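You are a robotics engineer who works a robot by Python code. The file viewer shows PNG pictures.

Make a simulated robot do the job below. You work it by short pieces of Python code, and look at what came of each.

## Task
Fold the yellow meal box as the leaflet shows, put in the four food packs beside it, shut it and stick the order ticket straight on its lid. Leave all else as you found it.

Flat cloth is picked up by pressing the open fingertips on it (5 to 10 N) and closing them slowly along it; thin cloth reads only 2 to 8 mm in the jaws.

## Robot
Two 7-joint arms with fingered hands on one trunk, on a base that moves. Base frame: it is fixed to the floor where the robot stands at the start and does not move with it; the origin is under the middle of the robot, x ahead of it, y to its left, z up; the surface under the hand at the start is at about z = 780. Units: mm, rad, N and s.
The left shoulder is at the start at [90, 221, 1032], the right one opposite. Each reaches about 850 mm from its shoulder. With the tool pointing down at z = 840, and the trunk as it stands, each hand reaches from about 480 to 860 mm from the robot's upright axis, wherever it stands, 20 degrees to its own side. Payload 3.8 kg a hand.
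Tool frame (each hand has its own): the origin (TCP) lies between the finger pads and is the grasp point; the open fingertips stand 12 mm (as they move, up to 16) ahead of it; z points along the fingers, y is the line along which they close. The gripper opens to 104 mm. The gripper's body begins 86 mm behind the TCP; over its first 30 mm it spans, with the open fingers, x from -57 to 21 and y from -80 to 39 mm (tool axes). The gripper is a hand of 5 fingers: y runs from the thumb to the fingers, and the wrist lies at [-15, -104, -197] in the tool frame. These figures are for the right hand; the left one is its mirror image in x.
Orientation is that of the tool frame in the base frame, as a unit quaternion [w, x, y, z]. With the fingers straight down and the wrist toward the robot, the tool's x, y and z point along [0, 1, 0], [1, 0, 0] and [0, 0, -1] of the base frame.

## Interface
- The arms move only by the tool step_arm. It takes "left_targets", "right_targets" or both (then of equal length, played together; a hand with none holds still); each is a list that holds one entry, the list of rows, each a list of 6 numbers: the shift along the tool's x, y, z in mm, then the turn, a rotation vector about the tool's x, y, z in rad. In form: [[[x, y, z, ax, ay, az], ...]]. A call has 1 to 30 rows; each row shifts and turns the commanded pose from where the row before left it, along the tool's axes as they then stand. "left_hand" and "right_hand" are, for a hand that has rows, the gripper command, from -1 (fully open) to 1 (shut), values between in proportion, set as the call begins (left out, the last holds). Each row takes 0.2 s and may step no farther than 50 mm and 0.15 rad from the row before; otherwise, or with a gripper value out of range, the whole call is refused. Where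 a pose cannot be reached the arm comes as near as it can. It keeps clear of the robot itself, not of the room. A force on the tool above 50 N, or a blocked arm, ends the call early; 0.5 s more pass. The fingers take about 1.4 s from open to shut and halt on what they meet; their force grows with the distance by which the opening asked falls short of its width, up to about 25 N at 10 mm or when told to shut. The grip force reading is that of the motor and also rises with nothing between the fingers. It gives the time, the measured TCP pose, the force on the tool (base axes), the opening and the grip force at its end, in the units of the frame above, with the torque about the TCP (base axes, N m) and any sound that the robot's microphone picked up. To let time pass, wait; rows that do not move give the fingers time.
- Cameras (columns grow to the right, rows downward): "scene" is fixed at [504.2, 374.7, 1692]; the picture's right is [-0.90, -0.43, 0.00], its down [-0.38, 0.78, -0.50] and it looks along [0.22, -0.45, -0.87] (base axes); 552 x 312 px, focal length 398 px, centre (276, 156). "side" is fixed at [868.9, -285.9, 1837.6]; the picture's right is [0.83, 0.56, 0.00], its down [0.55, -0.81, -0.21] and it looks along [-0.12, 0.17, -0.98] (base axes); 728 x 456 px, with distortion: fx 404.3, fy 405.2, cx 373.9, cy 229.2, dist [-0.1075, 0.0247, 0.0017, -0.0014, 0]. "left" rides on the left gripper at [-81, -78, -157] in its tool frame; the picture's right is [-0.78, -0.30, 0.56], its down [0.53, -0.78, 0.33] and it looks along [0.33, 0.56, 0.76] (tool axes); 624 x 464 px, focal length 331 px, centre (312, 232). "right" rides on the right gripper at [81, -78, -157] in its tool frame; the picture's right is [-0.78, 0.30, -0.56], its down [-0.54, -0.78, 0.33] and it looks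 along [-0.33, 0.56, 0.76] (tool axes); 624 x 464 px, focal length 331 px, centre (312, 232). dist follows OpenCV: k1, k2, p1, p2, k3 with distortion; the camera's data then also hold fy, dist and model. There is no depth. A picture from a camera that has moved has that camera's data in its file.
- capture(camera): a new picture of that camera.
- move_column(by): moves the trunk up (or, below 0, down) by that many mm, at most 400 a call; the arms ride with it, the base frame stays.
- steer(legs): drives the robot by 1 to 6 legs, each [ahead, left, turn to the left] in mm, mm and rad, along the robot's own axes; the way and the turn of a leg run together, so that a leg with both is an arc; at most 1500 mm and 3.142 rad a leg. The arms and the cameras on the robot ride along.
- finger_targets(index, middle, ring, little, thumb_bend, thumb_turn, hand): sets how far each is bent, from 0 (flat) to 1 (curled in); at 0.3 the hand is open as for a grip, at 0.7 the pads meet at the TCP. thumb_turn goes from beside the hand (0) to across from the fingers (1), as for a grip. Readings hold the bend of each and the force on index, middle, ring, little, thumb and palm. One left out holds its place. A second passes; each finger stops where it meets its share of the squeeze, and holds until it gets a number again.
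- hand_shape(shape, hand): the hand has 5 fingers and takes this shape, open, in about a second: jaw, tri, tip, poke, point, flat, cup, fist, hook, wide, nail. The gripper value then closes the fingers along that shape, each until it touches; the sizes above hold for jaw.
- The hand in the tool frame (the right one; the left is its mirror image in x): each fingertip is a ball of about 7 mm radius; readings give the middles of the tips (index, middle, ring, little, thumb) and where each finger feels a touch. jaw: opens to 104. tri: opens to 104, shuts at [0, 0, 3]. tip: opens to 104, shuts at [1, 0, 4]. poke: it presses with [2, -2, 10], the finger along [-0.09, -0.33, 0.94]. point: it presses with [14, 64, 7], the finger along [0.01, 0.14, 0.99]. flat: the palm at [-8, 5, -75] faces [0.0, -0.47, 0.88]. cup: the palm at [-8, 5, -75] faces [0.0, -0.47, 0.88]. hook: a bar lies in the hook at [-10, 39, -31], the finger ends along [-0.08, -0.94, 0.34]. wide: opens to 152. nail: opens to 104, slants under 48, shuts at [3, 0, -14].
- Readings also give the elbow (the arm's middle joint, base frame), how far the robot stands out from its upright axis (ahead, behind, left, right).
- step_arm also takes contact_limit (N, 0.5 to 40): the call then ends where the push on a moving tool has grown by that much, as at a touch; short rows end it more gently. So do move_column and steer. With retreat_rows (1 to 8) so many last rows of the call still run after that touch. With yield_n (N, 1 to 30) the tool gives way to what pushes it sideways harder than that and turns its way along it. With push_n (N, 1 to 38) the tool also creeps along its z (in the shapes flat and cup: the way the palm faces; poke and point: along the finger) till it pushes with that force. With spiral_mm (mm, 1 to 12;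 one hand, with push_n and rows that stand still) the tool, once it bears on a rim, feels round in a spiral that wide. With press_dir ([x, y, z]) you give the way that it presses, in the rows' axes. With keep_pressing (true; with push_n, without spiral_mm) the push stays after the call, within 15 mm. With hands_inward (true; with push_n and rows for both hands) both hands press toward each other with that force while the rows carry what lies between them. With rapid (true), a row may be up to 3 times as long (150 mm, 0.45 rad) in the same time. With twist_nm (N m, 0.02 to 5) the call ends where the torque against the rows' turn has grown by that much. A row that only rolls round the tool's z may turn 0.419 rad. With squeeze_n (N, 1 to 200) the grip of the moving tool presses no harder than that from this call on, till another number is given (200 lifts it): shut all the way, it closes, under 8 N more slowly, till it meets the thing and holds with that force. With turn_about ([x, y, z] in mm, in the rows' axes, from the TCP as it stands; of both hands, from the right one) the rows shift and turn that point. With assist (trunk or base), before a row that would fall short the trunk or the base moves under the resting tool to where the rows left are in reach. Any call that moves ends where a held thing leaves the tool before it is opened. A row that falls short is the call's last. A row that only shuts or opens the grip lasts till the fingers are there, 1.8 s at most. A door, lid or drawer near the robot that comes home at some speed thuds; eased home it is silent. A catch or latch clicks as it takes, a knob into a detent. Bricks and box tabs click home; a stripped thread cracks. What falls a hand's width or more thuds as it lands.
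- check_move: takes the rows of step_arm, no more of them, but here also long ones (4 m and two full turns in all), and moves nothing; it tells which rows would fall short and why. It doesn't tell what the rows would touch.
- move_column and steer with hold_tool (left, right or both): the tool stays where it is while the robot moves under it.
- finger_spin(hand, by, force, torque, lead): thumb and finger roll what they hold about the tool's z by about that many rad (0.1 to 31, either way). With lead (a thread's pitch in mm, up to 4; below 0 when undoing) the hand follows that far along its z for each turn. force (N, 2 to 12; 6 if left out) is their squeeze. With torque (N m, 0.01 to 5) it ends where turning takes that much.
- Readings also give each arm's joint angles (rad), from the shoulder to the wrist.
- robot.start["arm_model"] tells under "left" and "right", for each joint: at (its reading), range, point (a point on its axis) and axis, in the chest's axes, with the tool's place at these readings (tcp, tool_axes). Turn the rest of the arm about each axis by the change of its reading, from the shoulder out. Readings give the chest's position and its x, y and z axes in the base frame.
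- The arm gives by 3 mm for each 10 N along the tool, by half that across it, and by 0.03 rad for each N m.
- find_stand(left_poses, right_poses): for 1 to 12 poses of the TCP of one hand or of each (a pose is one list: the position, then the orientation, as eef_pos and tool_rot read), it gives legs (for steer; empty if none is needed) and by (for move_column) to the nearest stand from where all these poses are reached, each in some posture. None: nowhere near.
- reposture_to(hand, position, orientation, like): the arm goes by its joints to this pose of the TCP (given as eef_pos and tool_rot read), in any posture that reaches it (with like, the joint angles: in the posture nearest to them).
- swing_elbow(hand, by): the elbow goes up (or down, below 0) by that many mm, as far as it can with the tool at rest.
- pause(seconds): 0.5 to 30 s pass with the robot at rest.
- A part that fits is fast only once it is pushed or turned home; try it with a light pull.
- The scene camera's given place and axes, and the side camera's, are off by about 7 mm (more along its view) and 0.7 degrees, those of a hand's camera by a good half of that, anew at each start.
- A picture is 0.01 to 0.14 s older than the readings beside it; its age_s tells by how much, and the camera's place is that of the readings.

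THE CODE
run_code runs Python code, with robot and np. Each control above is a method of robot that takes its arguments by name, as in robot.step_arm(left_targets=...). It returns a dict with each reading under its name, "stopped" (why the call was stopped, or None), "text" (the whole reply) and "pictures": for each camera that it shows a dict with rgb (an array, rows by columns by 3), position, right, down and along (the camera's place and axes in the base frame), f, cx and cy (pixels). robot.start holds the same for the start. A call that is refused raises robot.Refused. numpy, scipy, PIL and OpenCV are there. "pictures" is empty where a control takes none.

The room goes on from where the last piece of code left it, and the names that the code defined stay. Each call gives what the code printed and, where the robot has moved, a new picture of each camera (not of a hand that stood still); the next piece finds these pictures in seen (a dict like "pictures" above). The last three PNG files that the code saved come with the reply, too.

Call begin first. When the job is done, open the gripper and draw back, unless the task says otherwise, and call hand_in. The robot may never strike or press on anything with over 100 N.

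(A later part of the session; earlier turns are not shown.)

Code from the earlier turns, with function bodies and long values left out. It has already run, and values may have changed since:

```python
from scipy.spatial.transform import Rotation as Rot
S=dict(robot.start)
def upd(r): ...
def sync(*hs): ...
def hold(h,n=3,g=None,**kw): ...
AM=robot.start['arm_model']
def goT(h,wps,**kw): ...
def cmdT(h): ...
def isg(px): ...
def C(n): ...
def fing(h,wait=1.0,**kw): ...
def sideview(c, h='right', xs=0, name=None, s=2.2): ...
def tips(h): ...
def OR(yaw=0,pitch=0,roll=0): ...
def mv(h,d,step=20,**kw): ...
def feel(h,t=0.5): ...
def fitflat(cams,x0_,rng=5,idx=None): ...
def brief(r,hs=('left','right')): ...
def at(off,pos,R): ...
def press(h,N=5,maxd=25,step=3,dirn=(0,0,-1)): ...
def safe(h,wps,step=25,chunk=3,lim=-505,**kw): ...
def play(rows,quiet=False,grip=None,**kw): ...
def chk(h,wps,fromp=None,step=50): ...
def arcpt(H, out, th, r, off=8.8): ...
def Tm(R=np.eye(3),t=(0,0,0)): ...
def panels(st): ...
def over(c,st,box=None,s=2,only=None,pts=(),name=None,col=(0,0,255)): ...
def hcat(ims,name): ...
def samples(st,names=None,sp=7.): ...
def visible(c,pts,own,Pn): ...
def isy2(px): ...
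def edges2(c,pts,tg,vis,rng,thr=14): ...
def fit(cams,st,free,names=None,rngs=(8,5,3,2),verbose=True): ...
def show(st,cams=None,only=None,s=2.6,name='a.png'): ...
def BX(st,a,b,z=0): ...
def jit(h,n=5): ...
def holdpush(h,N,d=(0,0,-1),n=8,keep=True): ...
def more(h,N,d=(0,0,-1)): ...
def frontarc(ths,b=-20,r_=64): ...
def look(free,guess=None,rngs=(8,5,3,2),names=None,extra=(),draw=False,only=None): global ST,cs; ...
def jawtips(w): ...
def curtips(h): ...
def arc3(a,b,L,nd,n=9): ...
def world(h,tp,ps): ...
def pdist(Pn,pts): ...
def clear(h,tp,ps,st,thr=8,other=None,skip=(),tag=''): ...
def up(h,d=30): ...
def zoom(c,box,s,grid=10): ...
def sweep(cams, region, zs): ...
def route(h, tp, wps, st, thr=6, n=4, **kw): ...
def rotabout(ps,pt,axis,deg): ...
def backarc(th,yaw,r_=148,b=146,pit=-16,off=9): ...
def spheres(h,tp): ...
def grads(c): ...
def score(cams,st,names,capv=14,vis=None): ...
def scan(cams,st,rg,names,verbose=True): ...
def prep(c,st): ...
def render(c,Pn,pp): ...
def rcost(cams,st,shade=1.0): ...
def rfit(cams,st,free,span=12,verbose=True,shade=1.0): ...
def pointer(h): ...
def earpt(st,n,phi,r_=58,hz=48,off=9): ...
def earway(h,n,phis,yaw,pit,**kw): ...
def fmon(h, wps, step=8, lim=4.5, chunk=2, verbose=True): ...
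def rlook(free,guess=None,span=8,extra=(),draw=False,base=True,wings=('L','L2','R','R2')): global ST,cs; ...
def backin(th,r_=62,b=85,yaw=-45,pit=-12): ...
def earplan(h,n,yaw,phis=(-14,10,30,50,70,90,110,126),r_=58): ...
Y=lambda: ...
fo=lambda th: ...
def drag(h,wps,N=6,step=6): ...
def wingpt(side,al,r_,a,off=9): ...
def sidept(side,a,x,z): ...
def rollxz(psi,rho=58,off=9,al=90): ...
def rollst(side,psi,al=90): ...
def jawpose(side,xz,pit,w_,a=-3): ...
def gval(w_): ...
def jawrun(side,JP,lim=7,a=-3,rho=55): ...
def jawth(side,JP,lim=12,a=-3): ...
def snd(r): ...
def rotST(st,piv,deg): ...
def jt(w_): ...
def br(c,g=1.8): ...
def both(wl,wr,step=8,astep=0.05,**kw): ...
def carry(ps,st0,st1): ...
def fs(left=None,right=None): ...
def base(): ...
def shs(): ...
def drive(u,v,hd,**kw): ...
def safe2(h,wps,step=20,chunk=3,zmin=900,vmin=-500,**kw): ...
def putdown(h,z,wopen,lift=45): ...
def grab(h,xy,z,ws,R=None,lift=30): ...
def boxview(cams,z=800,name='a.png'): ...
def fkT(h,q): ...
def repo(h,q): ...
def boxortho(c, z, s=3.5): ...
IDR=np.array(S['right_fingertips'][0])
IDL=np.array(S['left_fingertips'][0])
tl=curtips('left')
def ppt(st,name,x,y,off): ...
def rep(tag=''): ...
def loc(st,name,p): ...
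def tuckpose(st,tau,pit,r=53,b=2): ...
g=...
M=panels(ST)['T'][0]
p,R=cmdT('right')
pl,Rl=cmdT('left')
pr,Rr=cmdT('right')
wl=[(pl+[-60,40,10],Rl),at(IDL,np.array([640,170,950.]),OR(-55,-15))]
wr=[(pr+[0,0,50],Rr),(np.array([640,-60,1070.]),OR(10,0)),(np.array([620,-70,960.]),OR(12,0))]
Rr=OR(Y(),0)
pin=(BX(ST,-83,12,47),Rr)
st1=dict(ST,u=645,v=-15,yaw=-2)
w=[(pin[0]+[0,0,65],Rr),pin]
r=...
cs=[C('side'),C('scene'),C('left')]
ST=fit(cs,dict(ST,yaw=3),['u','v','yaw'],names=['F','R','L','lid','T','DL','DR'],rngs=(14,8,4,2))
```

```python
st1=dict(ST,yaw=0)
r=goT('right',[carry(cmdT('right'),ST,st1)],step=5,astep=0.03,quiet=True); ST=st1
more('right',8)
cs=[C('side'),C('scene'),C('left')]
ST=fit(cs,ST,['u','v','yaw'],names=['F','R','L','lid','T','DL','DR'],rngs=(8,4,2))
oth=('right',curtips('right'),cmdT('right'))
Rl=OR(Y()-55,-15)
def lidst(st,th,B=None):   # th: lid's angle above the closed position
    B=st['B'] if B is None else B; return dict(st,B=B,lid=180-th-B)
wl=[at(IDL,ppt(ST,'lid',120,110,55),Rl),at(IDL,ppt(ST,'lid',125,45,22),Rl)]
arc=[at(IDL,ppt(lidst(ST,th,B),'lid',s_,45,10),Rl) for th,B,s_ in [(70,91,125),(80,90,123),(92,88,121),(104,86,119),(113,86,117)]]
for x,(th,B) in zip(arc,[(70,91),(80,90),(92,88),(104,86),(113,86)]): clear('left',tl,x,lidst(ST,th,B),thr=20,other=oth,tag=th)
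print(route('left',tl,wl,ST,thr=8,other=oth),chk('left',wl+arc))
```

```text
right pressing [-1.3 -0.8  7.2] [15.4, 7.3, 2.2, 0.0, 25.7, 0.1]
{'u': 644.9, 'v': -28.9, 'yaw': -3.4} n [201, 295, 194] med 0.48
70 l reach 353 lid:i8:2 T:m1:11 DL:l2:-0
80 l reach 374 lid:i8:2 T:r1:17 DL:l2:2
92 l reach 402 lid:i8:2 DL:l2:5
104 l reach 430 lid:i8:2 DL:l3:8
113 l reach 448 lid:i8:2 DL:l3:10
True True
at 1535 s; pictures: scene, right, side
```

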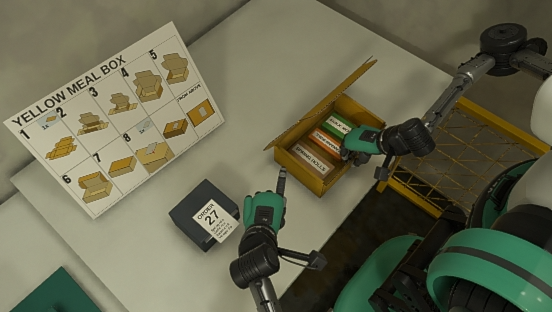

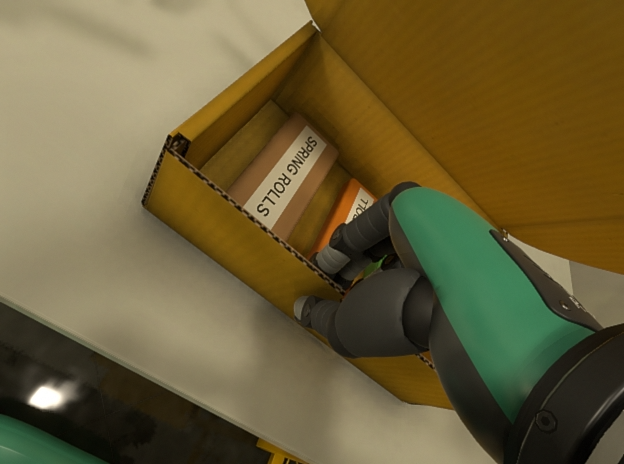

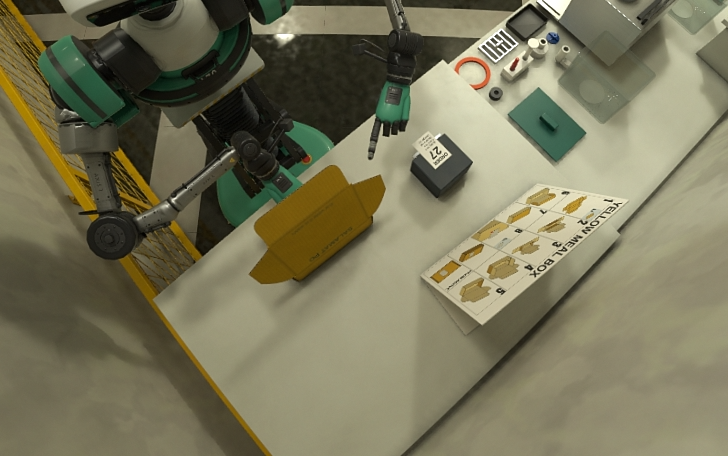

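```python
Rl=OR(Y()-44,-22)
wl=[at(IDL,ppt(ST,'lid',120,130,70),OR(Y()-50,-20)),at(IDL,ppt(ST,'lid',125,55,22),Rl)]
TH_=[(70,91,125),(80,90,123),(92,88,121),(104,86,119),(113,86,117)]
arc=[at(IDL,ppt(lidst(ST,th,B),'lid',s_,55,10),Rl) for th,B,s_ in TH_]
for x,(th,B,_) in zip(arc,TH_): clear('left',tl,x,lidst(ST,th,B),thr=20,other=oth,tag=th)
if route('left',tl,wl,ST,thr=8,other=oth) and chk('left',wl+arc):
    safe2('left',wl); ok=fmon('left',arc,step=6,lim=5); rep()
    goT('left',[at(IDL,ppt(lidst(ST,85,88),'lid',120,60,15),Rl)],step=8)
cs=[C('side'),C('scene'),C('left')]
ST=fit(cs,lidst(ST,97,87),['u','v','yaw'],names=['F','R','L','L1','R1','base'],rngs=(8,4,2))
ST=rfit(cs,ST,['lid','T','B','DL','DR'],span=7)
show(ST,cs,s=2.2)
```

```text
70 l reach 315 lid:i8:2 T:i6:18
80 l reach 335 lid:i8:2
92 l reach 361 lid:i8:2
104 l reach 389 lid:i8:2
113 l reach 407 lid:i8:2
L T[611.2  91.1 907.4] F[-0.2  0.4  1.2] ff[0.0, 0.1, 0.1, 0.0, 0.1, 0.0] err[-0.6 -1.3  2.2] ae0.4 elb[ 354.  495. 1170.] 
left forces [0.1, 0.3, 0.8, 0.9, 1.1, 1.2, 1.1, 1.2, 1.2, 1.1, 1.0]
 L [1.0, 0.0, 0.0, 0.1, 0.0, 0.0] [-1.3  0.5  0.1] R [14.8, 6.5, 2.4, 0.1, 22.5, 0.1] [-0.5  0.7  7.3] elb [ 428. -359. 1036.]
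L T[658.8  93.8 919.7] F[ 0.2 -0.7  0.1] ff[0.1, 0.1, 0.0, 0.0, 0.0, 0.0] err[-2.2 -0.6  2.5] ae0.6 elb[ 385.  473. 1203.] 
{'u': 646.5, 'v': -28.1, 'yaw': -3.3} n [145, 111, 172] med 0.47
{'lid': -3.2, 'T': 10.1, 'B': 86.2, 'DL': -6.8, 'DR': -2.5}
at 1553 s; pictures: scene, left, side, a.png
```

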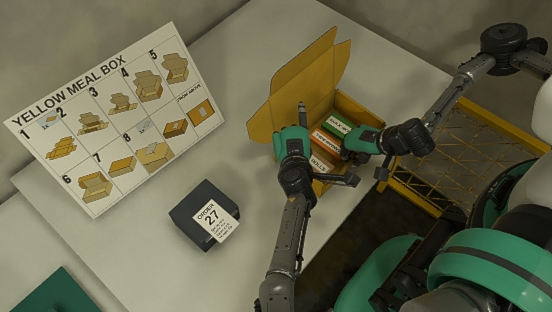

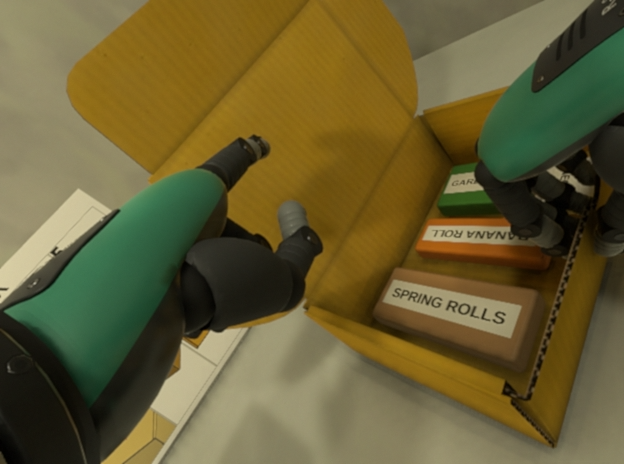

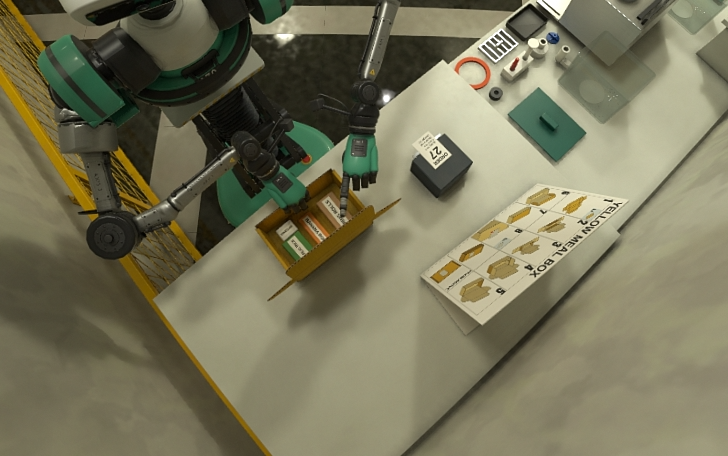

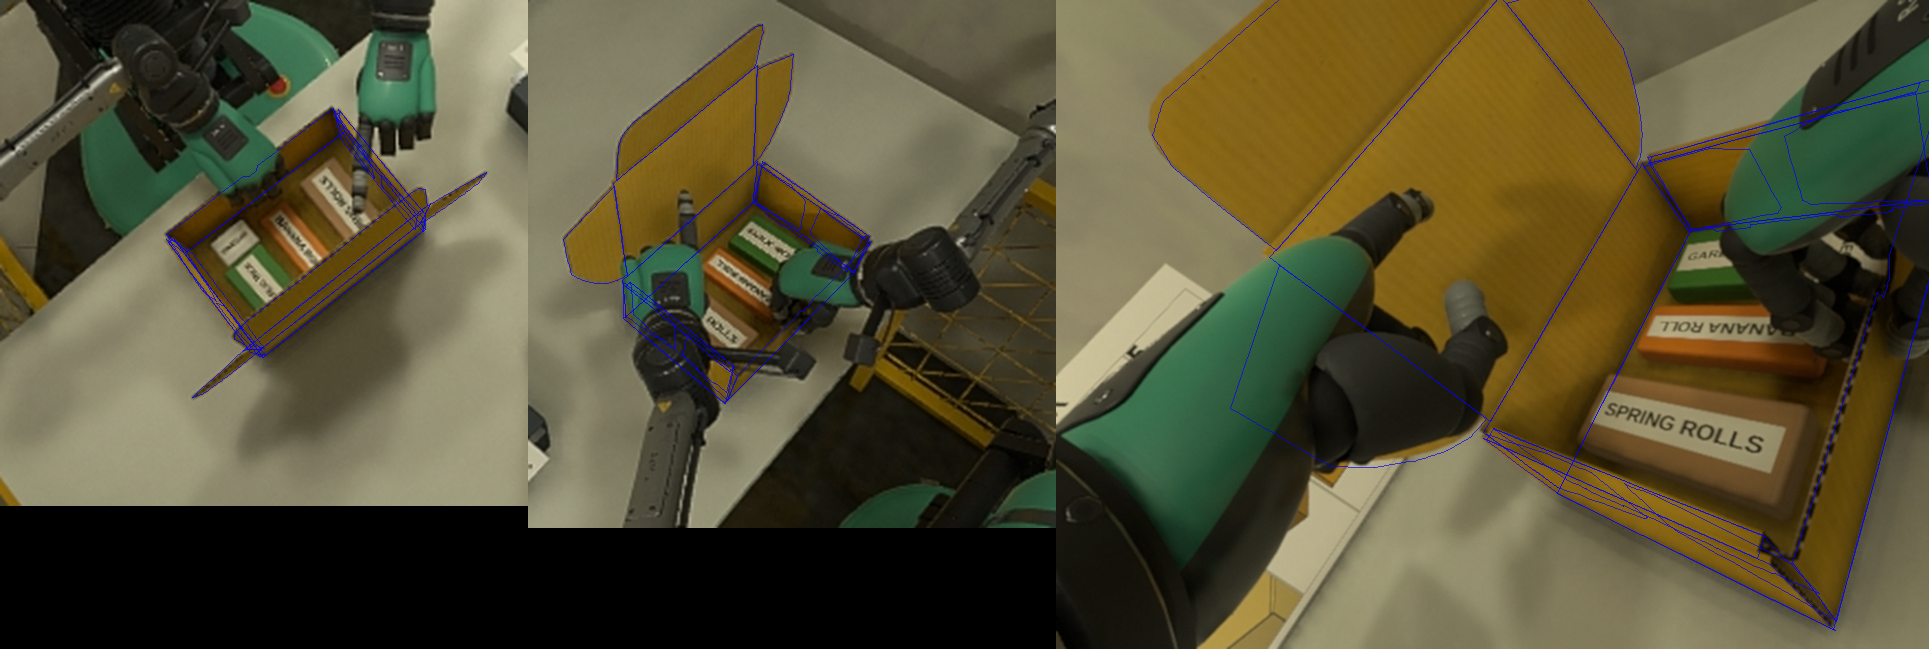

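```python
def flappose(side,st,phi,ya,pit=0,x=47,s=72,off=-9):
    n='D'+side; sg=1 if side=='L' else -1
    return at(IDL if side=='L' else IDR,ppt(dict(st,**{n:phi}),n,x,-sg*s,off),OR(st['yaw']-sg*ya,pit))
FP=[(-25,97,112),(-5,96,112),(15,92,108),(35,90,102),(55,90,95),(70,92,88),(86,94,82)]
for phi,th,ya in FP:
    s_=lidst(ST,th); clear('left',tl,flappose('L',s_,phi,ya),dict(s_,DL=max(phi,ST['DL'])),thr=22,other=oth,tag=phi)
p0=flappose('L',ST,-25,112)
wl=[at(IDL,BX(ST,20,170,185),OR(Y()-65,-10)),at(IDL,BX(ST,60,225,175),OR(Y()-90,0)),at(IDL,BX(ST,125,215,160),p0[1]),p0]
arc=[flappose('L',lidst(ST,th),phi,ya) for phi,th,ya in FP[1:]]
for x in wl: clear('left',tl,x,ST,thr=35)
print(route('left',tl,wl,ST,thr=10,other=oth),chk('left',wl+arc))
```

```text
-25 l reach 668 DL:i8:15
-5 l reach 653 DL:i8:1
15 l reach 621 DL:i8:1
35 l reach 584 DL:i8:1
55 l reach 547 DL:i8:1
70 l reach 517 DL:i8:1
86 l reach 491 DL:i8:1
 l reach 418 
 l reach 558 
 l reach 682 DL:i8:32
 l reach 668 DL:i8:15
left 11 rows: left hand would fall short: row 8, 9, 10, 11 (row 8: joint 1, 2 at its end (1 is at the shoulder); short by 34.0 mm and 0.122 rad; the last pose is in reach with the trunk moved by -150.0 mm; with assist the robot looks for a place from which the rows are in reach)
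left 17 rows: left hand would fall short: row 8, 9, 10, 11, 12, 13 (row 8: joint 1, 2 at its end (1 is at the shoulder); short by 34.0 mm and 0.122 rad; another posture of the arm reaches the last pose; with assist the robot looks for a place from which the rows are in reach)
False False
at 1553 s; pictures: scene, side
```

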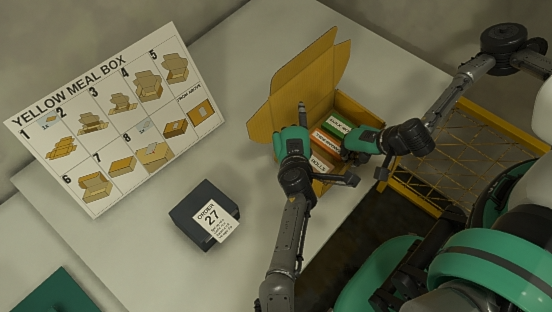

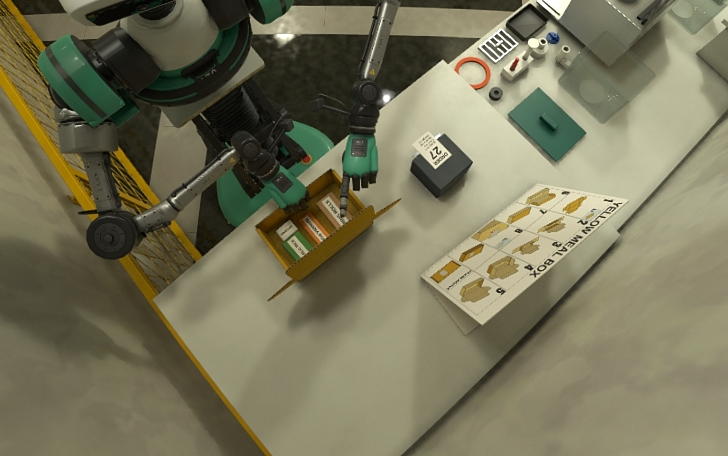

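```python
r=drive(212,12,base()[2],hold_tool='both')
more('right',8)
cs=[C('side'),C('scene'),C('left')]
ST=fit(cs,ST,['u','v','yaw'],names=['F','R','L','L1','R1','base'],rngs=(8,4,2))
oth=('right',curtips('right'),cmdT('right'))
FP=[(-25,97,101),(-5,96,101),(15,92,100),(35,90,96),(55,90,90),(70,92,85),(86,94,80)]
for phi,th,ya in FP[:3]:
    s_=lidst(ST,th); clear('left',tl,flappose('L',s_,phi,ya),dict(s_,DL=max(phi,ST['DL'])),thr=22,other=oth,tag=phi)
p0=flappose('L',ST,-25,101)
wl=[at(IDL,BX(ST,20,170,185),OR(Y()-65,-10)),at(IDL,BX(ST,60,225,175),OR(Y()-88,0)),at(IDL,BX(ST,125,215,160),p0[1]),p0]
arc=[flappose('L',lidst(ST,th),phi,ya) for phi,th,ya in FP[1:]]
ok=route('left',tl,wl,ST,thr=10,other=oth) and chk('left',wl+arc); print(ok)
if ok:
    safe2('left',wl)
    ok=fmon('left',arc[:4],step=6,lim=5); rep()
cs=[C('side'),C('scene'),C('left'),C('right')]
ST=fit(cs,dict(lidst(ST,90),DL=52),['u','v','yaw'],names=['F','R','L','L1','R1','base'],rngs=(8,4,2))
ST=rfit(cs,ST,['lid','B','DL'],span=7)
show(ST,cs[:2])
```

```text
stopped None None [] [210.2   7.8  -3. ] [array([ 269.,  229., 1154.]), array([ 247., -213., 1154.])]
L T[658.9  94.  919.5] F[ 0.7 -0.3  0.4] ff[0.0, 0.1, 0.1, 0.0, 0.1, 0.0] err[0. 0. 0.] ae0.0 elb[ 402.  489. 1192.] 
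R T[561.6  -9.4 828.5] F[-0.8  0.   6.6] ff[15.5, 6.4, 2.1, 0.1, 23.5, 0.1] err[0. 0. 0.] ae0.0 elb[ 466. -359. 1025.] [[5.6, 2.7, 2.7], [-10.7, 2.2, 3.3], [-26.8, -1.5, 0.3], None, [-1.8, -1.5, 1.8]]
right pressing [-1.7 -0.9  9.1] [15.4, 6.2, 1.9, 0.0, 24.1, 0.0]
{'u': 646.7, 'v': -28.0, 'yaw': -3.3} n [143, 114, 171] med 0.47
-25 l reach 591 DL:i5:15
-5 l reach 576 DL:i8:1
15 l reach 553 DL:i8:1
left 9 rows: left hand would fall short: row 7, 8, 9 (row 7: joint 1, 2 at its end (1 is at the shoulder); short by 12.0 mm and 0.035 rad; another posture of the arm reaches the last pose; with assist the robot looks for a place from which the rows are in reach)
False
{'u': 645.1, 'v': -28.2, 'yaw': -3.6} n [138, 112, 172, 141] med 0.56
{'lid': -0.6, 'B': 83.9, 'DL': 34.8}
at 1557 s; pictures: scene, side, a.png
```

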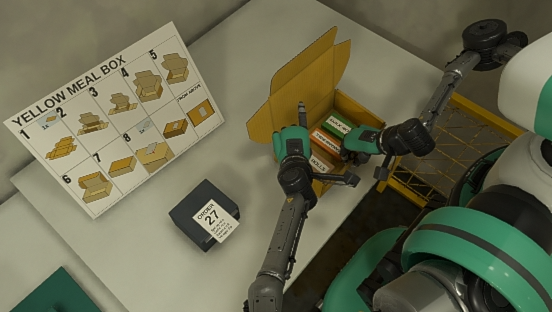

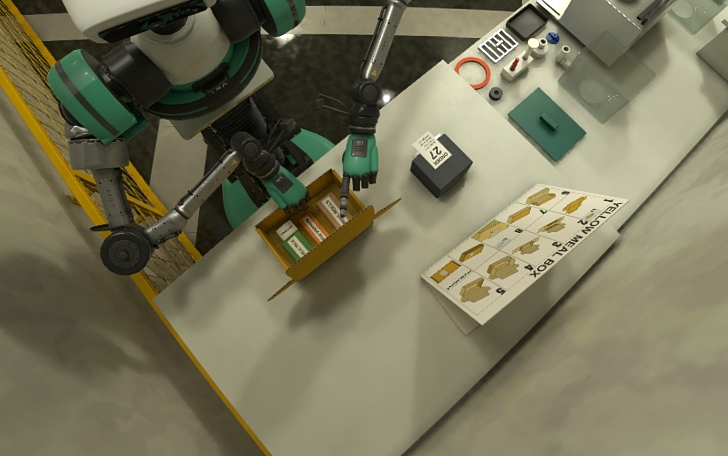

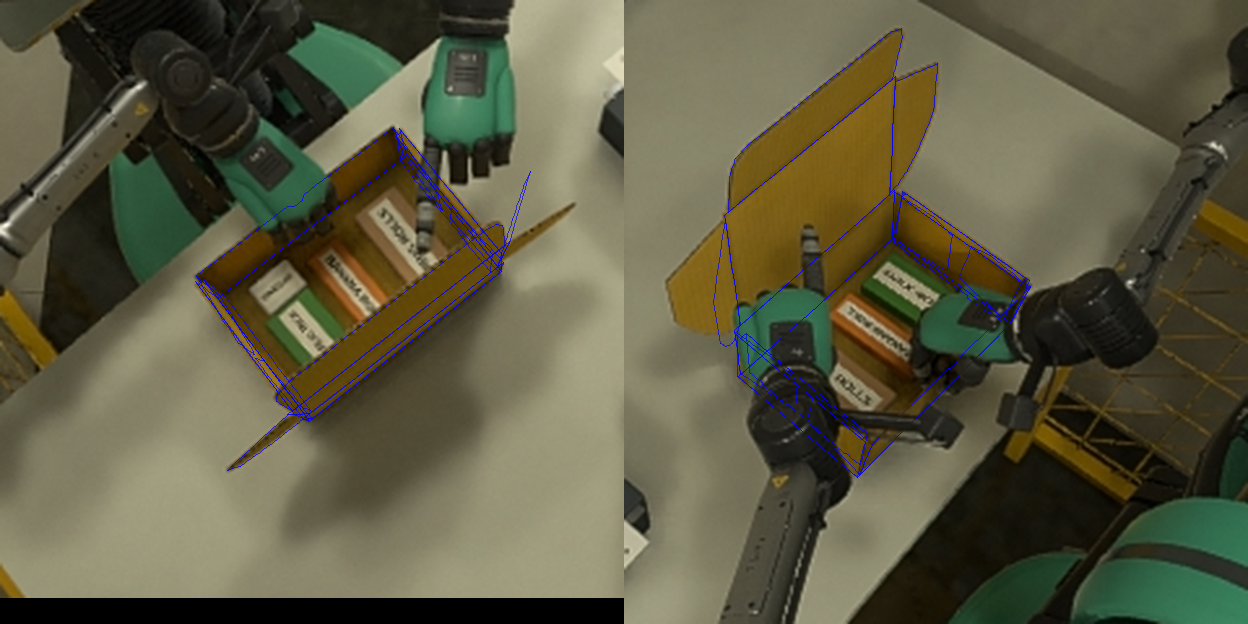

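```python
ST.update(lid=-3.2,B=86.2,DL=-6.8,u=646.6,yaw=-3.3)
print(S['left_joint angles'])
r=upd(robot.swing_elbow(hand='left',by=-140)); brief(r,['left']); print(S['left_joint angles'])
ok=route('left',tl,wl,ST,thr=10,other=oth) and chk('left',wl+arc); print(ok)
if ok:
    safe2('left',wl)
    ok=fmon('left',arc[:4],step=6,lim=5); rep()
    cs=[C('side'),C('scene'),C('left'),C('right')]
    ST=fit(cs,dict(lidst(ST,90),DL=52),['u','v','yaw'],names=['F','R','L','L1','R1','base'],rngs=(8,4,2))
    ST=rfit(cs,ST,['lid','B','DL'],span=7)
    show(ST,cs[:2])
```

```text
[-0.939, 1.932, 0.716, 2.337, 0.393, -0.309, 1.169]
L T[659.9  92.8 919.8] F[-0.5  0.3 -0.3] ff[0.0, 0.1, 0.0, 0.0, 0.0, 0.0] err[ 1.  -1.2  0.3] ae0.1 elb[ 393.  495. 1167.] 
  STOP:  {'left hand out of reach, approached as far as the arm can': 'row 1'}
[-1.15, 1.873, 0.939, 2.334, 0.557, -0.346, 0.946]
left 9 rows: left hand would fall short: row 7, 8, 9 (row 7: joint 1, 2, 5 at its end (1 is at the shoulder); short by 15.0 mm and 0.035 rad; another posture of the arm reaches the last pose; with assist the robot looks for a place from which the rows are in reach)
False
at 1558 s; pictures: scene, side
```

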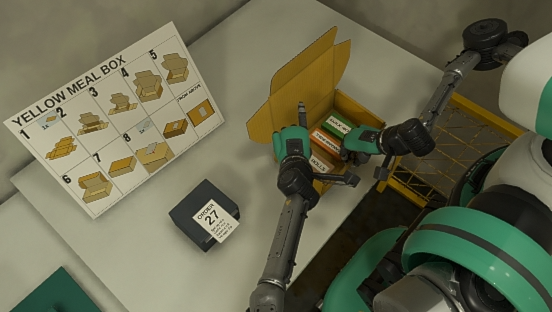

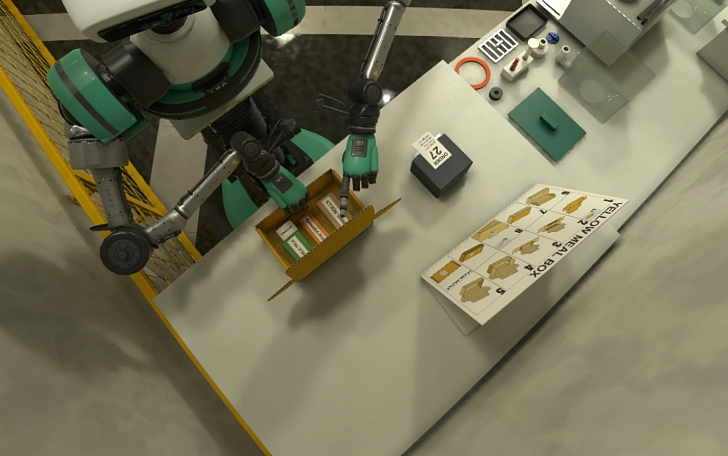

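```python
w=[at(IDL,BX(ST,10,130,200),OR(Y()-55,-15)),at(IDL,BX(ST,-10,250,230),OR(Y()-55,-10))]
if route('left',tl,w,ST,thr=15,other=oth): safe2('left',w)
q=np.array(S['left_joint angles']); print(q)
def jpath(h,q0,q1,tp,st,other=None,thr=80):
    for t in np.linspace(0,1,7):
        p,R,pts=fkT(h,q0+(q1-q0)*t); print(p.round(),pts[3].round(),end=' '); clear(h,tp,(p,R),st,thr=thr,other=other)
q1=q.copy(); q1[0]+=np.pi; q1[1]=np.pi-q[1]; q1[2]-=np.pi; print(q1)
jpath('left',q,q1,tl,ST,oth)
```

```text
L T[613.9 303.3 969.9] F[-0.2  0.1  0.4] ff[0.0, 0.0, 0.1, 0.1, 0.1, 0.1] err[ 0.2 -1.9  0.5] ae0.1 elb[ 251.  502. 1047.] 
[-0.37  1.12  0.7   2.15  1.83 -1.25 -0.68]
[ 2.77  2.02 -2.44  2.15  1.83 -1.25 -0.68]
[613. 305. 971.] [ 249.  503. 1047.]  l reach 349 
[629. 244. 988.] [ 313.  509. 1073.]  l reach 349 
[634. 245. 998.] [ 334.  515. 1122.]  l reach 349 
[ 632.  293. 1005.] [ 312.  520. 1159.]  l reach 349 
[ 618.  346. 1005.] [ 268.  524. 1158.]  l reach 349 
[606. 358. 988.] [ 237.  519. 1114.]  l reach 349 
[613. 305. 971.] [ 249.  503. 1047.]  l reach 349
at 1563 s; pictures: scene, left, side
```

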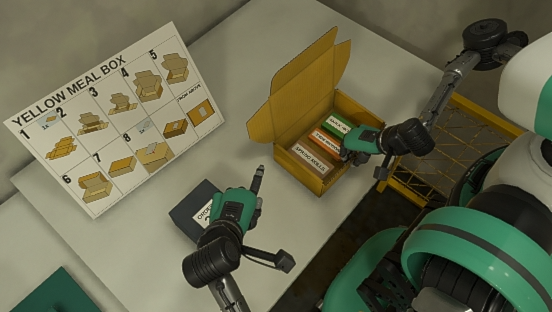

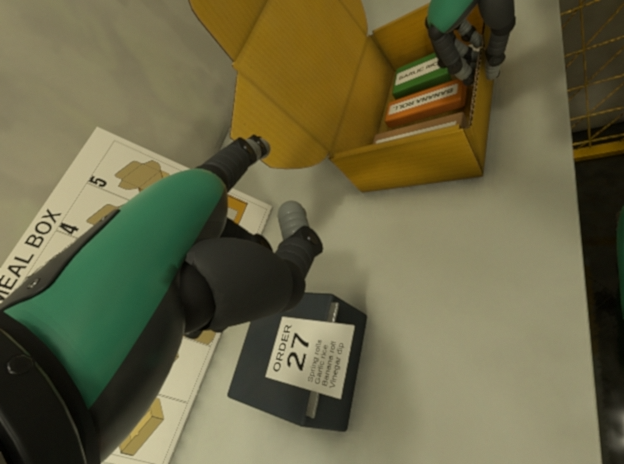

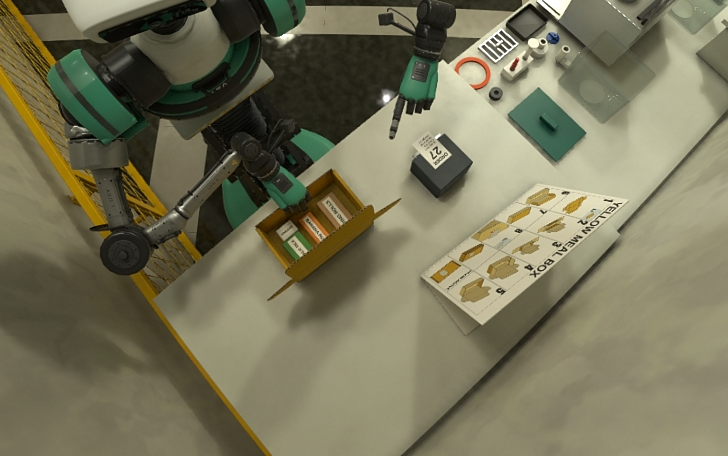

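```python
wl=[at(IDL,BX(ST,60,235,185),OR(Y()-88,0)),at(IDL,BX(ST,125,215,160),p0[1]),p0]
ok=route('left',tl,wl,ST,thr=10,other=oth) and chk('left',wl+arc); print(ok)
if ok:
    safe2('left',wl); print(S['left_joint angles'])
    ok=fmon('left',arc[:4],step=6,lim=5); rep()
    cs=[C('side'),C('scene'),C('left'),C('right')]
    ST=fit(cs,dict(lidst(ST,90),DL=52),['u','v','yaw'],names=['F','R','L','L1','R1','base'],rngs=(8,4,2))
    ST=rfit(cs,ST,['lid','B','DL'],span=7)
    show(ST,cs[:2])
```

```text
True
L T[806.4 274.1 920.6] F[-0.6 -0.  -0.2] ff[0.1, 0.0, 0.1, 0.0, 0.0, 0.0] err[0. 0. 0.] ae0.0 elb[ 524.  369. 1200.] 
  STOP: OUT OF REACH {'left hand out of reach, approached as far as the arm can': 'row 3 (row 3: joint 1, 2, 5 at its end (1 is at the shoulder); short by 16.0 mm and 0.035 rad)'}
[-1.182, 2.525, 0.75, 0.82, 2.854, -1.412, -1.871]
left forces [0.1, 0.1, 0.1, 0.1, 0.1, 0.1, 0.7, 1.3, 1.8, 1.6, 2.1, 2.6, 2.4]
 L [2.4, 0.0, 0.0, 0.0, 0.0, 0.0] [2.1 2.1 0.1] R [13.4, 8.9, 2.7, 0.0, 25.4, 0.0] [-2.1 -1.2  9.2] elb [ 463. -362. 1029.]
{'u': 644.3, 'v': -25.9, 'yaw': -3.4} n [88, 192, 119, 117] med 0.83
{'lid': 18.2, 'B': 92.3, 'DL': 34.8}
at 1582 s; pictures: scene, left, side, a.png
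```

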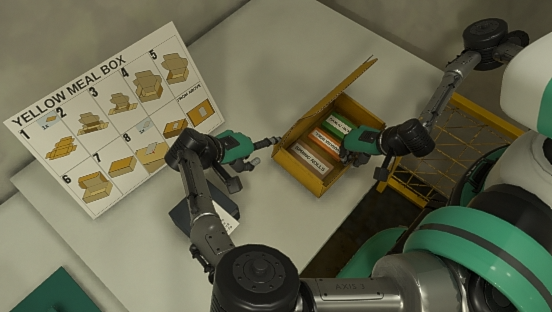

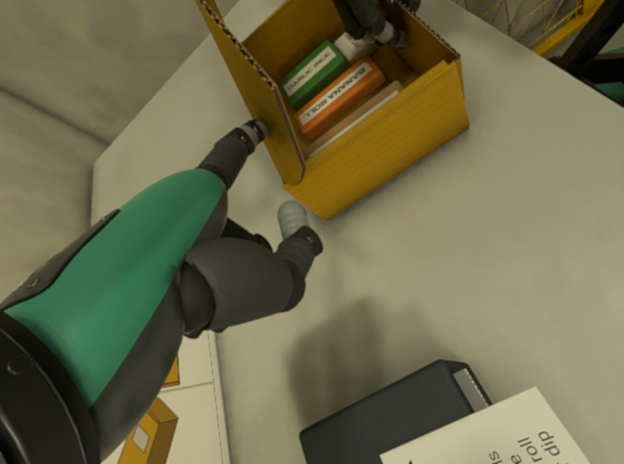

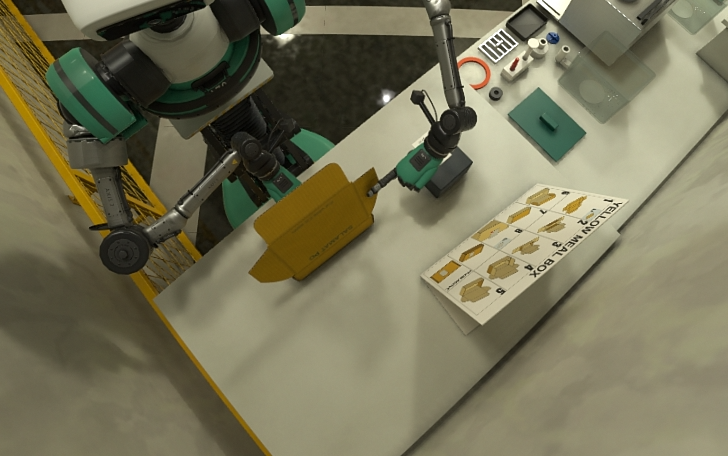

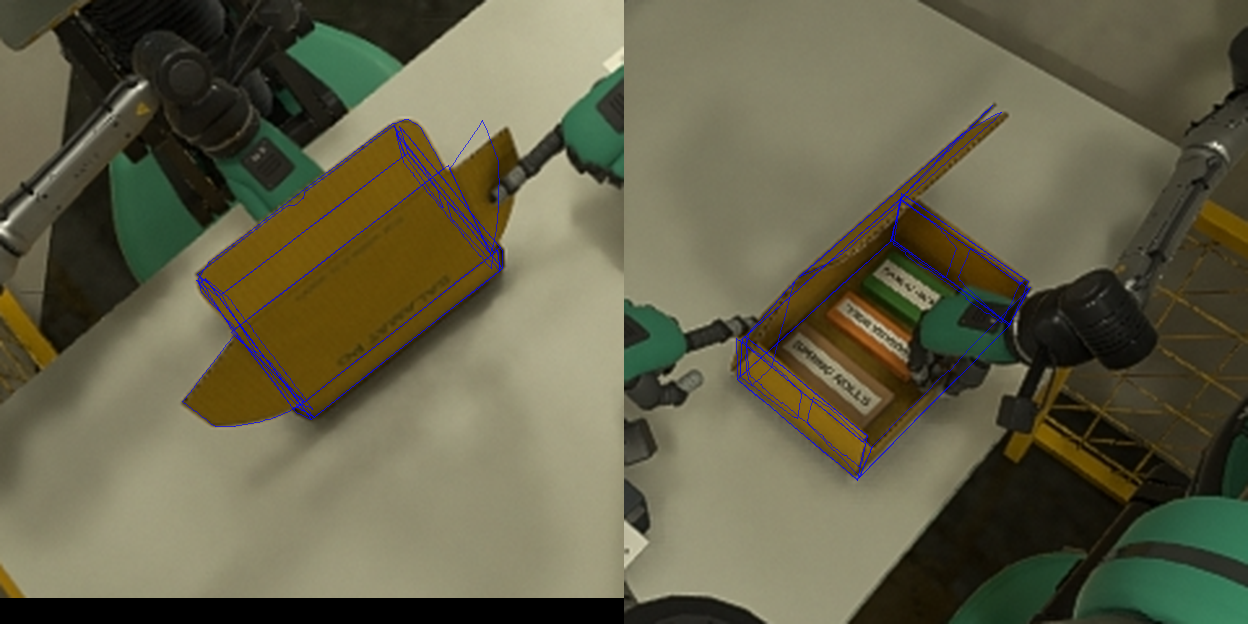

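```python
sync('left'); ST['DL']=15
p,R=cmdT('left')
w=[(p+[22,30,5],R),(p+[10,95,30],R),at(IDL,BX(ST,-10,260,230),OR(Y()-60,-10))]
if route('left',tl,w,ST,thr=3,other=oth,skip=('DL',)): r=safe2('left',w,step=12)
q=np.array(S['left_joint angles']); print(q)
cs=[C('side'),C('scene'),C('left')]
ST=fit(cs,dict(lidst(ST,84,89),DL=3),['u','v','yaw'],names=['F','R','L','L1','R1','base'],rngs=(8,4,2))
ST=rfit(cs,ST,['lid','B','DL'],span=7)
from scipy.optimize import least_squares
def iknear(h,ps,qref,wt=(1,1,1,.2,.3,.3,.3)):
    lo,hi=np.array(AM[h]['range']).T
    def f(q):
        p,R,_=fkT(h,q); return np.r_[p-ps[0],Rot.from_matrix(R@ps[1].T).as_rotvec()*200,(q-qref)*np.array(wt)*1.5]
    s=least_squares(f,np.clip(qref,lo+.02,hi-.02),bounds=(lo+.01,hi-.01)); return s.x,np.linalg.norm(f(s.x)[:6])
q1,e=iknear('left',cmdT('left'),np.array([1.0,1.0,-1.0,2.1,1.6,-1.2,-.3])); print(q1,e)
jpath('left',q,q1,tl,ST,oth)
```

```text
L T[618.  322.  969.8] F[-0.7  0.3 -0.6] ff[0.0, 0.1, 0.0, 0.0, 0.1, 0.0] err[-1.9  1.5  0.4] ae0.5 elb[ 257.  512. 1073.] 
[-0.45  1.21  0.74  2.04  1.97 -1.25 -0.86]
{'u': 646.5, 'v': -25.8, 'yaw': -3.0} n [138, 197, 185] med 0.35
{'lid': 1.9, 'B': 92.9, 'DL': 2.2}
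[ 1.09  1.82 -1.07  2.05  2.37 -0.92 -1.1 ] 0.012732466933851973
[619. 322. 970.] [ 255.  511. 1072.]  l reach 375 
[629. 273. 975.] [ 289.  514. 1087.]  l reach 375 
[630. 247. 977.] [ 310.  517. 1111.]  l reach 375 
[630. 242. 975.] [ 316.  519. 1139.]  l reach 375 
[628. 257. 973.] [ 307.  520. 1166.]  l reach 375 DL:i8:80
[625. 286. 971.] [ 285.  521. 1185.]  l reach 375 
[620. 320. 969.] [ 254.  520. 1192.]  l reach 375
at 1589 s; pictures: scene, left, side
```

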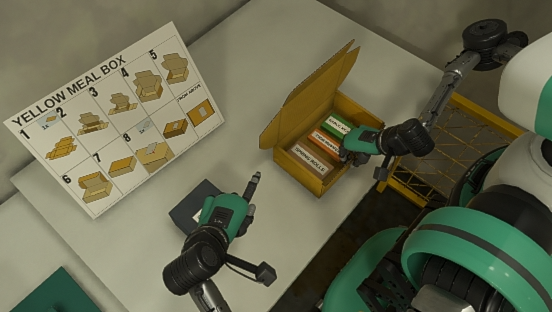

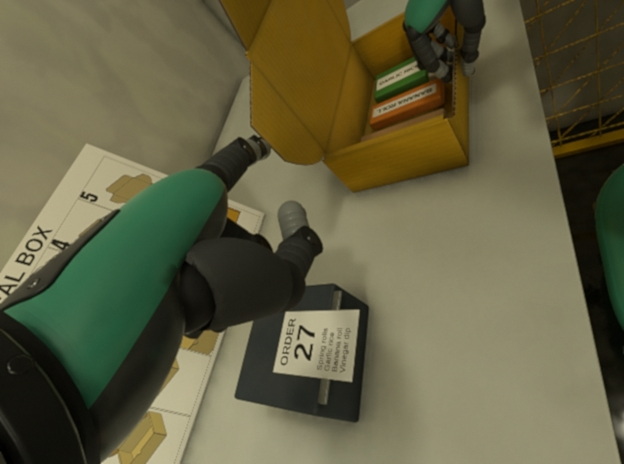

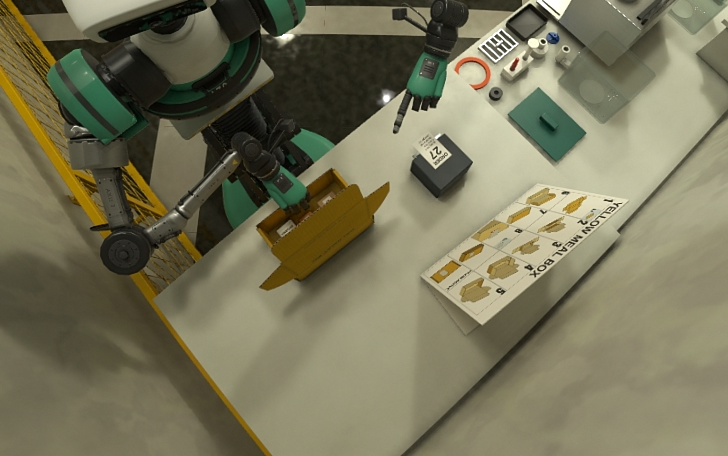

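```python
Rl=OR(Y()-48,-18)
wl=[at(IDL,BX(ST,10,150,200),OR(Y()-55,-15)),at(IDL,ppt(ST,'lid',122,55,25),Rl)]
TH_=[(88,92,123),(100,89,121),(112,87,119),(124,86,117),(131,86,116)]
arc=[at(IDL,ppt(lidst(ST,th,B),'lid',s_,55,10),OR(Y()-48,-18+(th-88)*0.3)) for th,B,s_ in TH_]
for x,(th,B,_) in zip(arc,TH_): clear('left',tl,x,lidst(ST,th,B),thr=20,other=oth,tag=th)
print(ppt(lidst(ST,131,86),'T',71,107,0),ppt(lidst(ST,131,86),'DL',69,-124,0))
if route('left',tl,wl,ST,thr=8,other=oth) and chk('left',wl+arc):
    safe2('left',wl); ok=fmon('left',arc,step=6,lim=5); rep(); print(S['left_joint angles'])
    goT('left',[at(IDL,ppt(lidst(ST,100,87),'lid',120,60,15),Rl)],step=8)
cs=[C('side'),C('scene'),C('left')]
ST=fit(cs,lidst(ST,114,86),['u','v','yaw'],names=['F','R','L','L1','R1','base'],rngs=(8,4,2))
ST=rfit(cs,ST,['lid','T','B','DL','DR'],span=7)
show(ST,cs,s=2.2); print(S['left_joint angles'])
```

```text
88 l reach 319 lid:i8:2 DL:l2:12
100 l reach 350 lid:i8:2 DL:l3:14
112 l reach 380 lid:i8:2 DL:l3:17
124 l reach 408 lid:i8:2
131 l reach 423 lid:i8:2
[ 875.44   69.45 1035.86] [820.92 146.34 953.66]
L T[646.1 101.2 921.4] F[ 1.1  0.3 -0.1] ff[0.1, 0.1, 0.0, 0.0, 0.0, 0.0] err[-1.4  1.6 -2.7] ae0.6 elb[ 394.  491. 1196.] 
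left forces [0.2, 0.1, 0.4, 0.5, 0.7, 1.2, 1.1, 1.5, 1.8, 1.9]
 L [1.9, 0.0, 0.0, 0.0, 0.1, 0.1] [-0.9 -0.1  2.2] R [11.8, 9.3, 3.3, 0.0, 23.2, 0.0] [ 0.4 -0.2  7.1] elb [ 464. -364. 1027.]
[-0.92, 2.323, 0.784, 1.847, 1.878, -0.377, -0.065]
L T[695.1 102.1 925.1] F[-0.3  0.7  0.2] ff[0.1, 0.1, 0.1, 0.0, 0.0, 0.0] err[-1.7 -0.  -0.3] ae0.6 elb[ 421.  471. 1221.] 
{'u': 645.5, 'v': -26.2, 'yaw': -3.4} n [117, 147, 108] med 0.5
{'lid': -15.4, 'T': 7.8, 'B': 86.0, 'DL': 2.2, 'DR': -3.7}
[-0.85, 2.061, 0.677, 2.159, 1.147, -0.187, 0.51]
at 1606 s; pictures: scene, left, side, a.png
```

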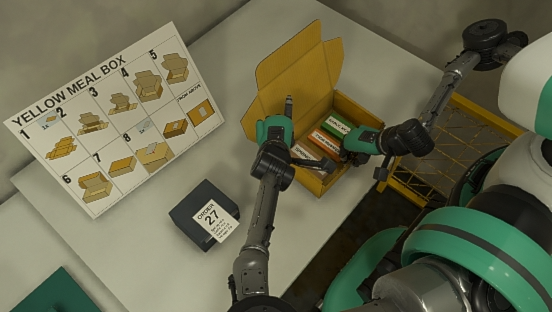

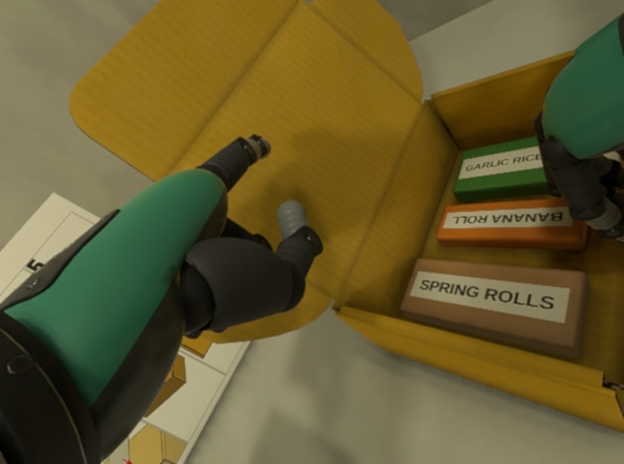

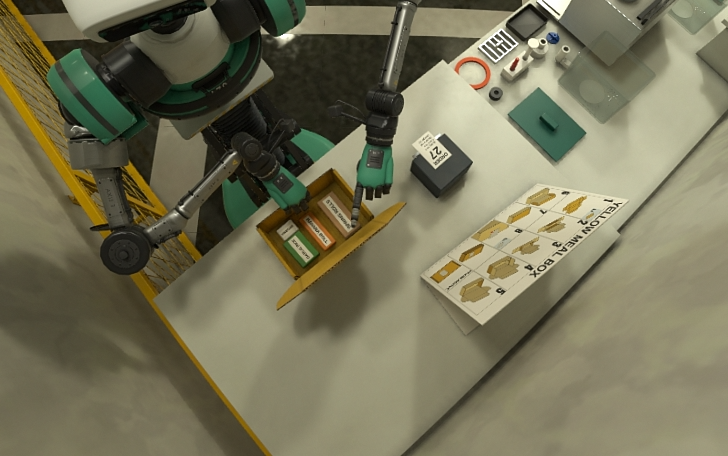

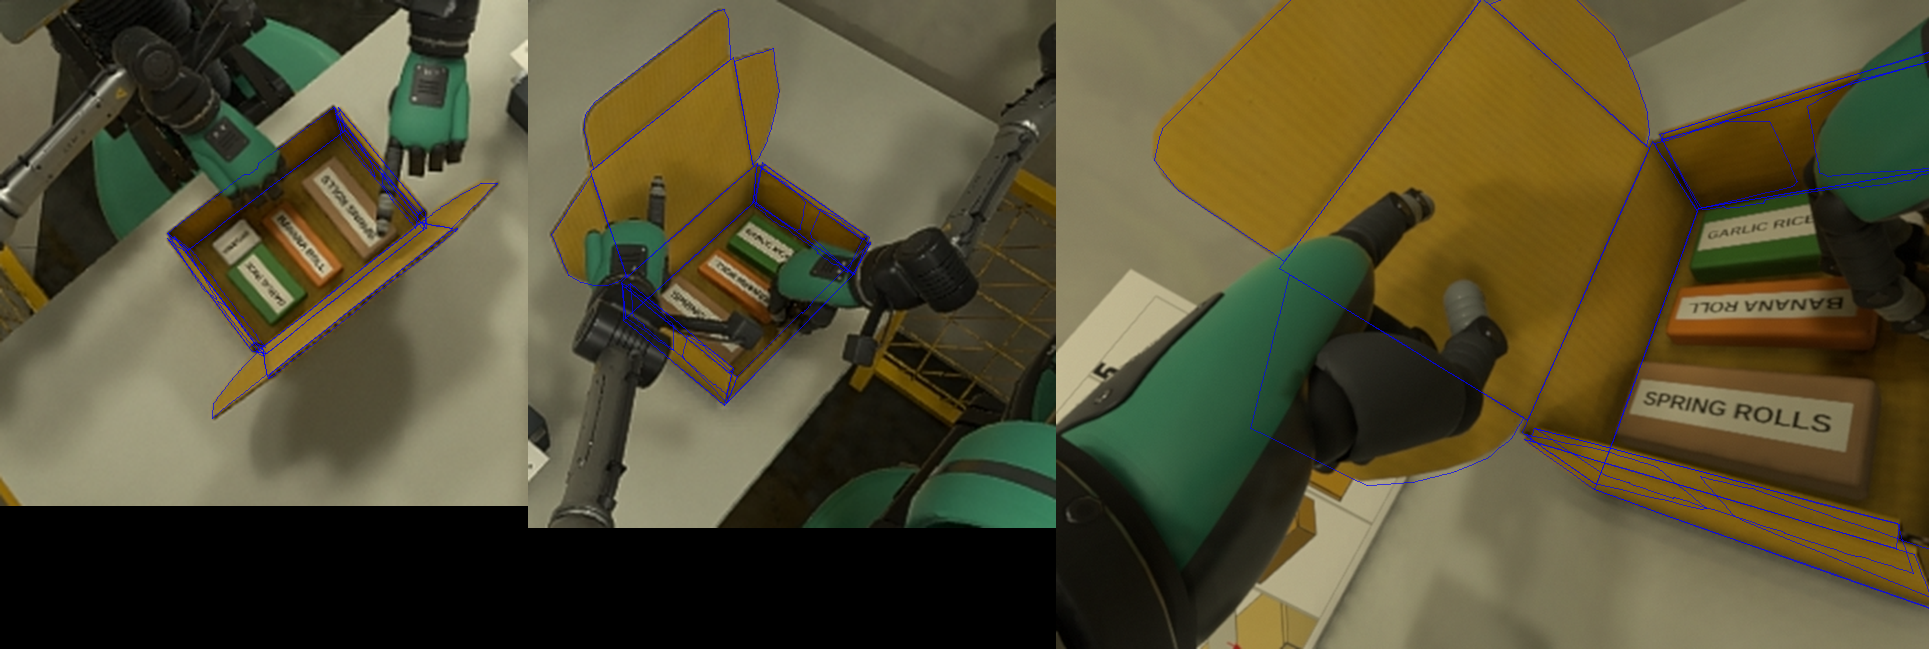

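```python
w=[at(IDL,BX(ST,10,150,210),OR(Y()-55,-15)),at(IDL,BX(ST,-10,260,230),OR(Y()-60,-10))]
if route('left',tl,w,ST,thr=15,other=oth): r=safe2('left',w,step=15)
q=np.array(S['left_joint angles']); print(q)
tgt=at(IDL,BX(ST,70,285,210),OR(Y()-85,0))
q1,e=iknear('left',tgt,np.array([1.1,0.6,-1.1,1.4,1.8,-1.3,-.4])); print(q1,e)
jpath('left',q,q1,tl,ST,oth)
```

```text
L T[621.3 321.4 969.6] F[-0.3  0.3  0.4] ff[0.0, 0.0, 0.0, 0.1, 0.0, 0.0] err[0.3 1.2 0.2] ae0.3 elb[ 313.  444. 1348.] 
[ 0.1   2.35 -0.51  2.04  0.24  0.76  1.25]
[ 1.26  1.09 -0.88  1.27  1.92 -1.64 -1.32] 0.005258912272496299
[620. 321. 970.] [ 312.  444. 1347.]  l reach 376 
[ 745.  417. 1025.] [ 283.  483. 1299.]  l reach 407 
[ 787.  534. 1043.] [ 275.  509. 1242.]  l reach 437 
[782. 592. 999.] [ 290.  520. 1185.]  l reach 464 
[770. 559. 942.] [ 325.  517. 1139.]  l reach 490 
[760. 461. 925.] [ 374.  500. 1109.]  l reach 513 printer:i8:68
[741. 351. 966.] [ 430.  469. 1102.]  l reach 535
at 1612 s; pictures: scene, left, side
```

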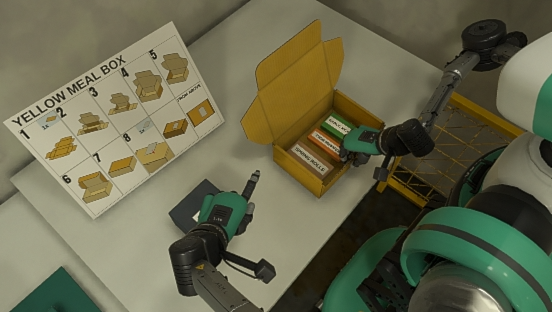

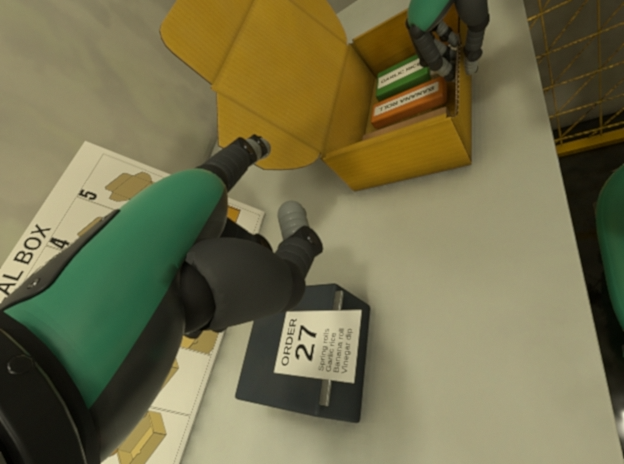

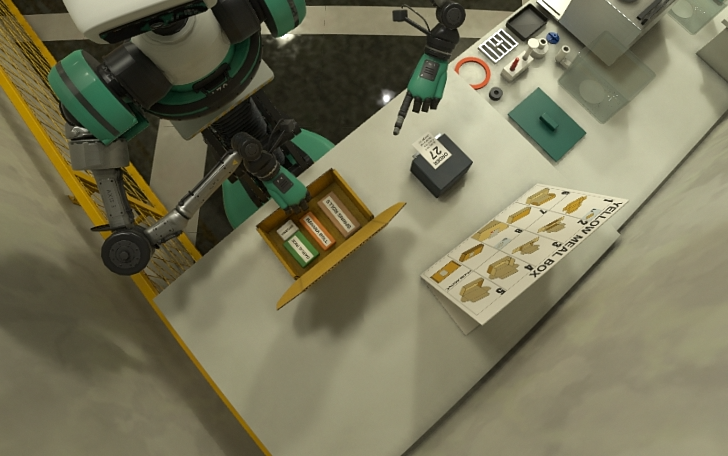

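```python
def jcheck(h,q0,q1,tp,st,other=None,thr=60):
    import io,contextlib
    P=[];worst={}
    for t in np.linspace(0,1,9):
        p,R,pts=fkT(h,q0+(q1-q0)*t); P.append(p); f=io.StringIO()
        with contextlib.redirect_stdout(f): clear(h,tp,(p,R),st,thr=thr,other=other)
        for x in f.getvalue().split()[3:]:
            a,b,d=x.split(':'); worst[a]=min(worst.get(a,999),float(d))
    P=np.array(P); dev=np.linalg.norm(P-np.linspace(P[0],P[-1],9),axis=1).max(); print('dev',dev.round(),'zmin',P[:,2].min().round(),worst); return dev,worst
mid=at(IDL,BX(ST,20,300,300),OR(Y()-65,-15))
Q=[q]
for t in (0.33,0.66):
    qq,e=iknear('left',mid,q+(q1-q)*t); Q.append(qq); print(qq,e)
Q.append(q1)
for a,b in zip(Q[:-1],Q[1:]): jcheck('left',a,b,tl,ST,oth)
```

```text
[ 0.21  2.02 -0.32  1.73 -0.18  1.06  1.61] 0.015518350110180178
[ 0.29  1.14  0.32  1.73  1.96 -1.58 -0.91] 0.04263811613223978
dev 10.0 zmin 970.0 {}
dev 247.0 zmin 1025.0 {}
dev 23.0 zmin 966.0 {}
at 1612 s; pictures: none, as the robot has not moved
```

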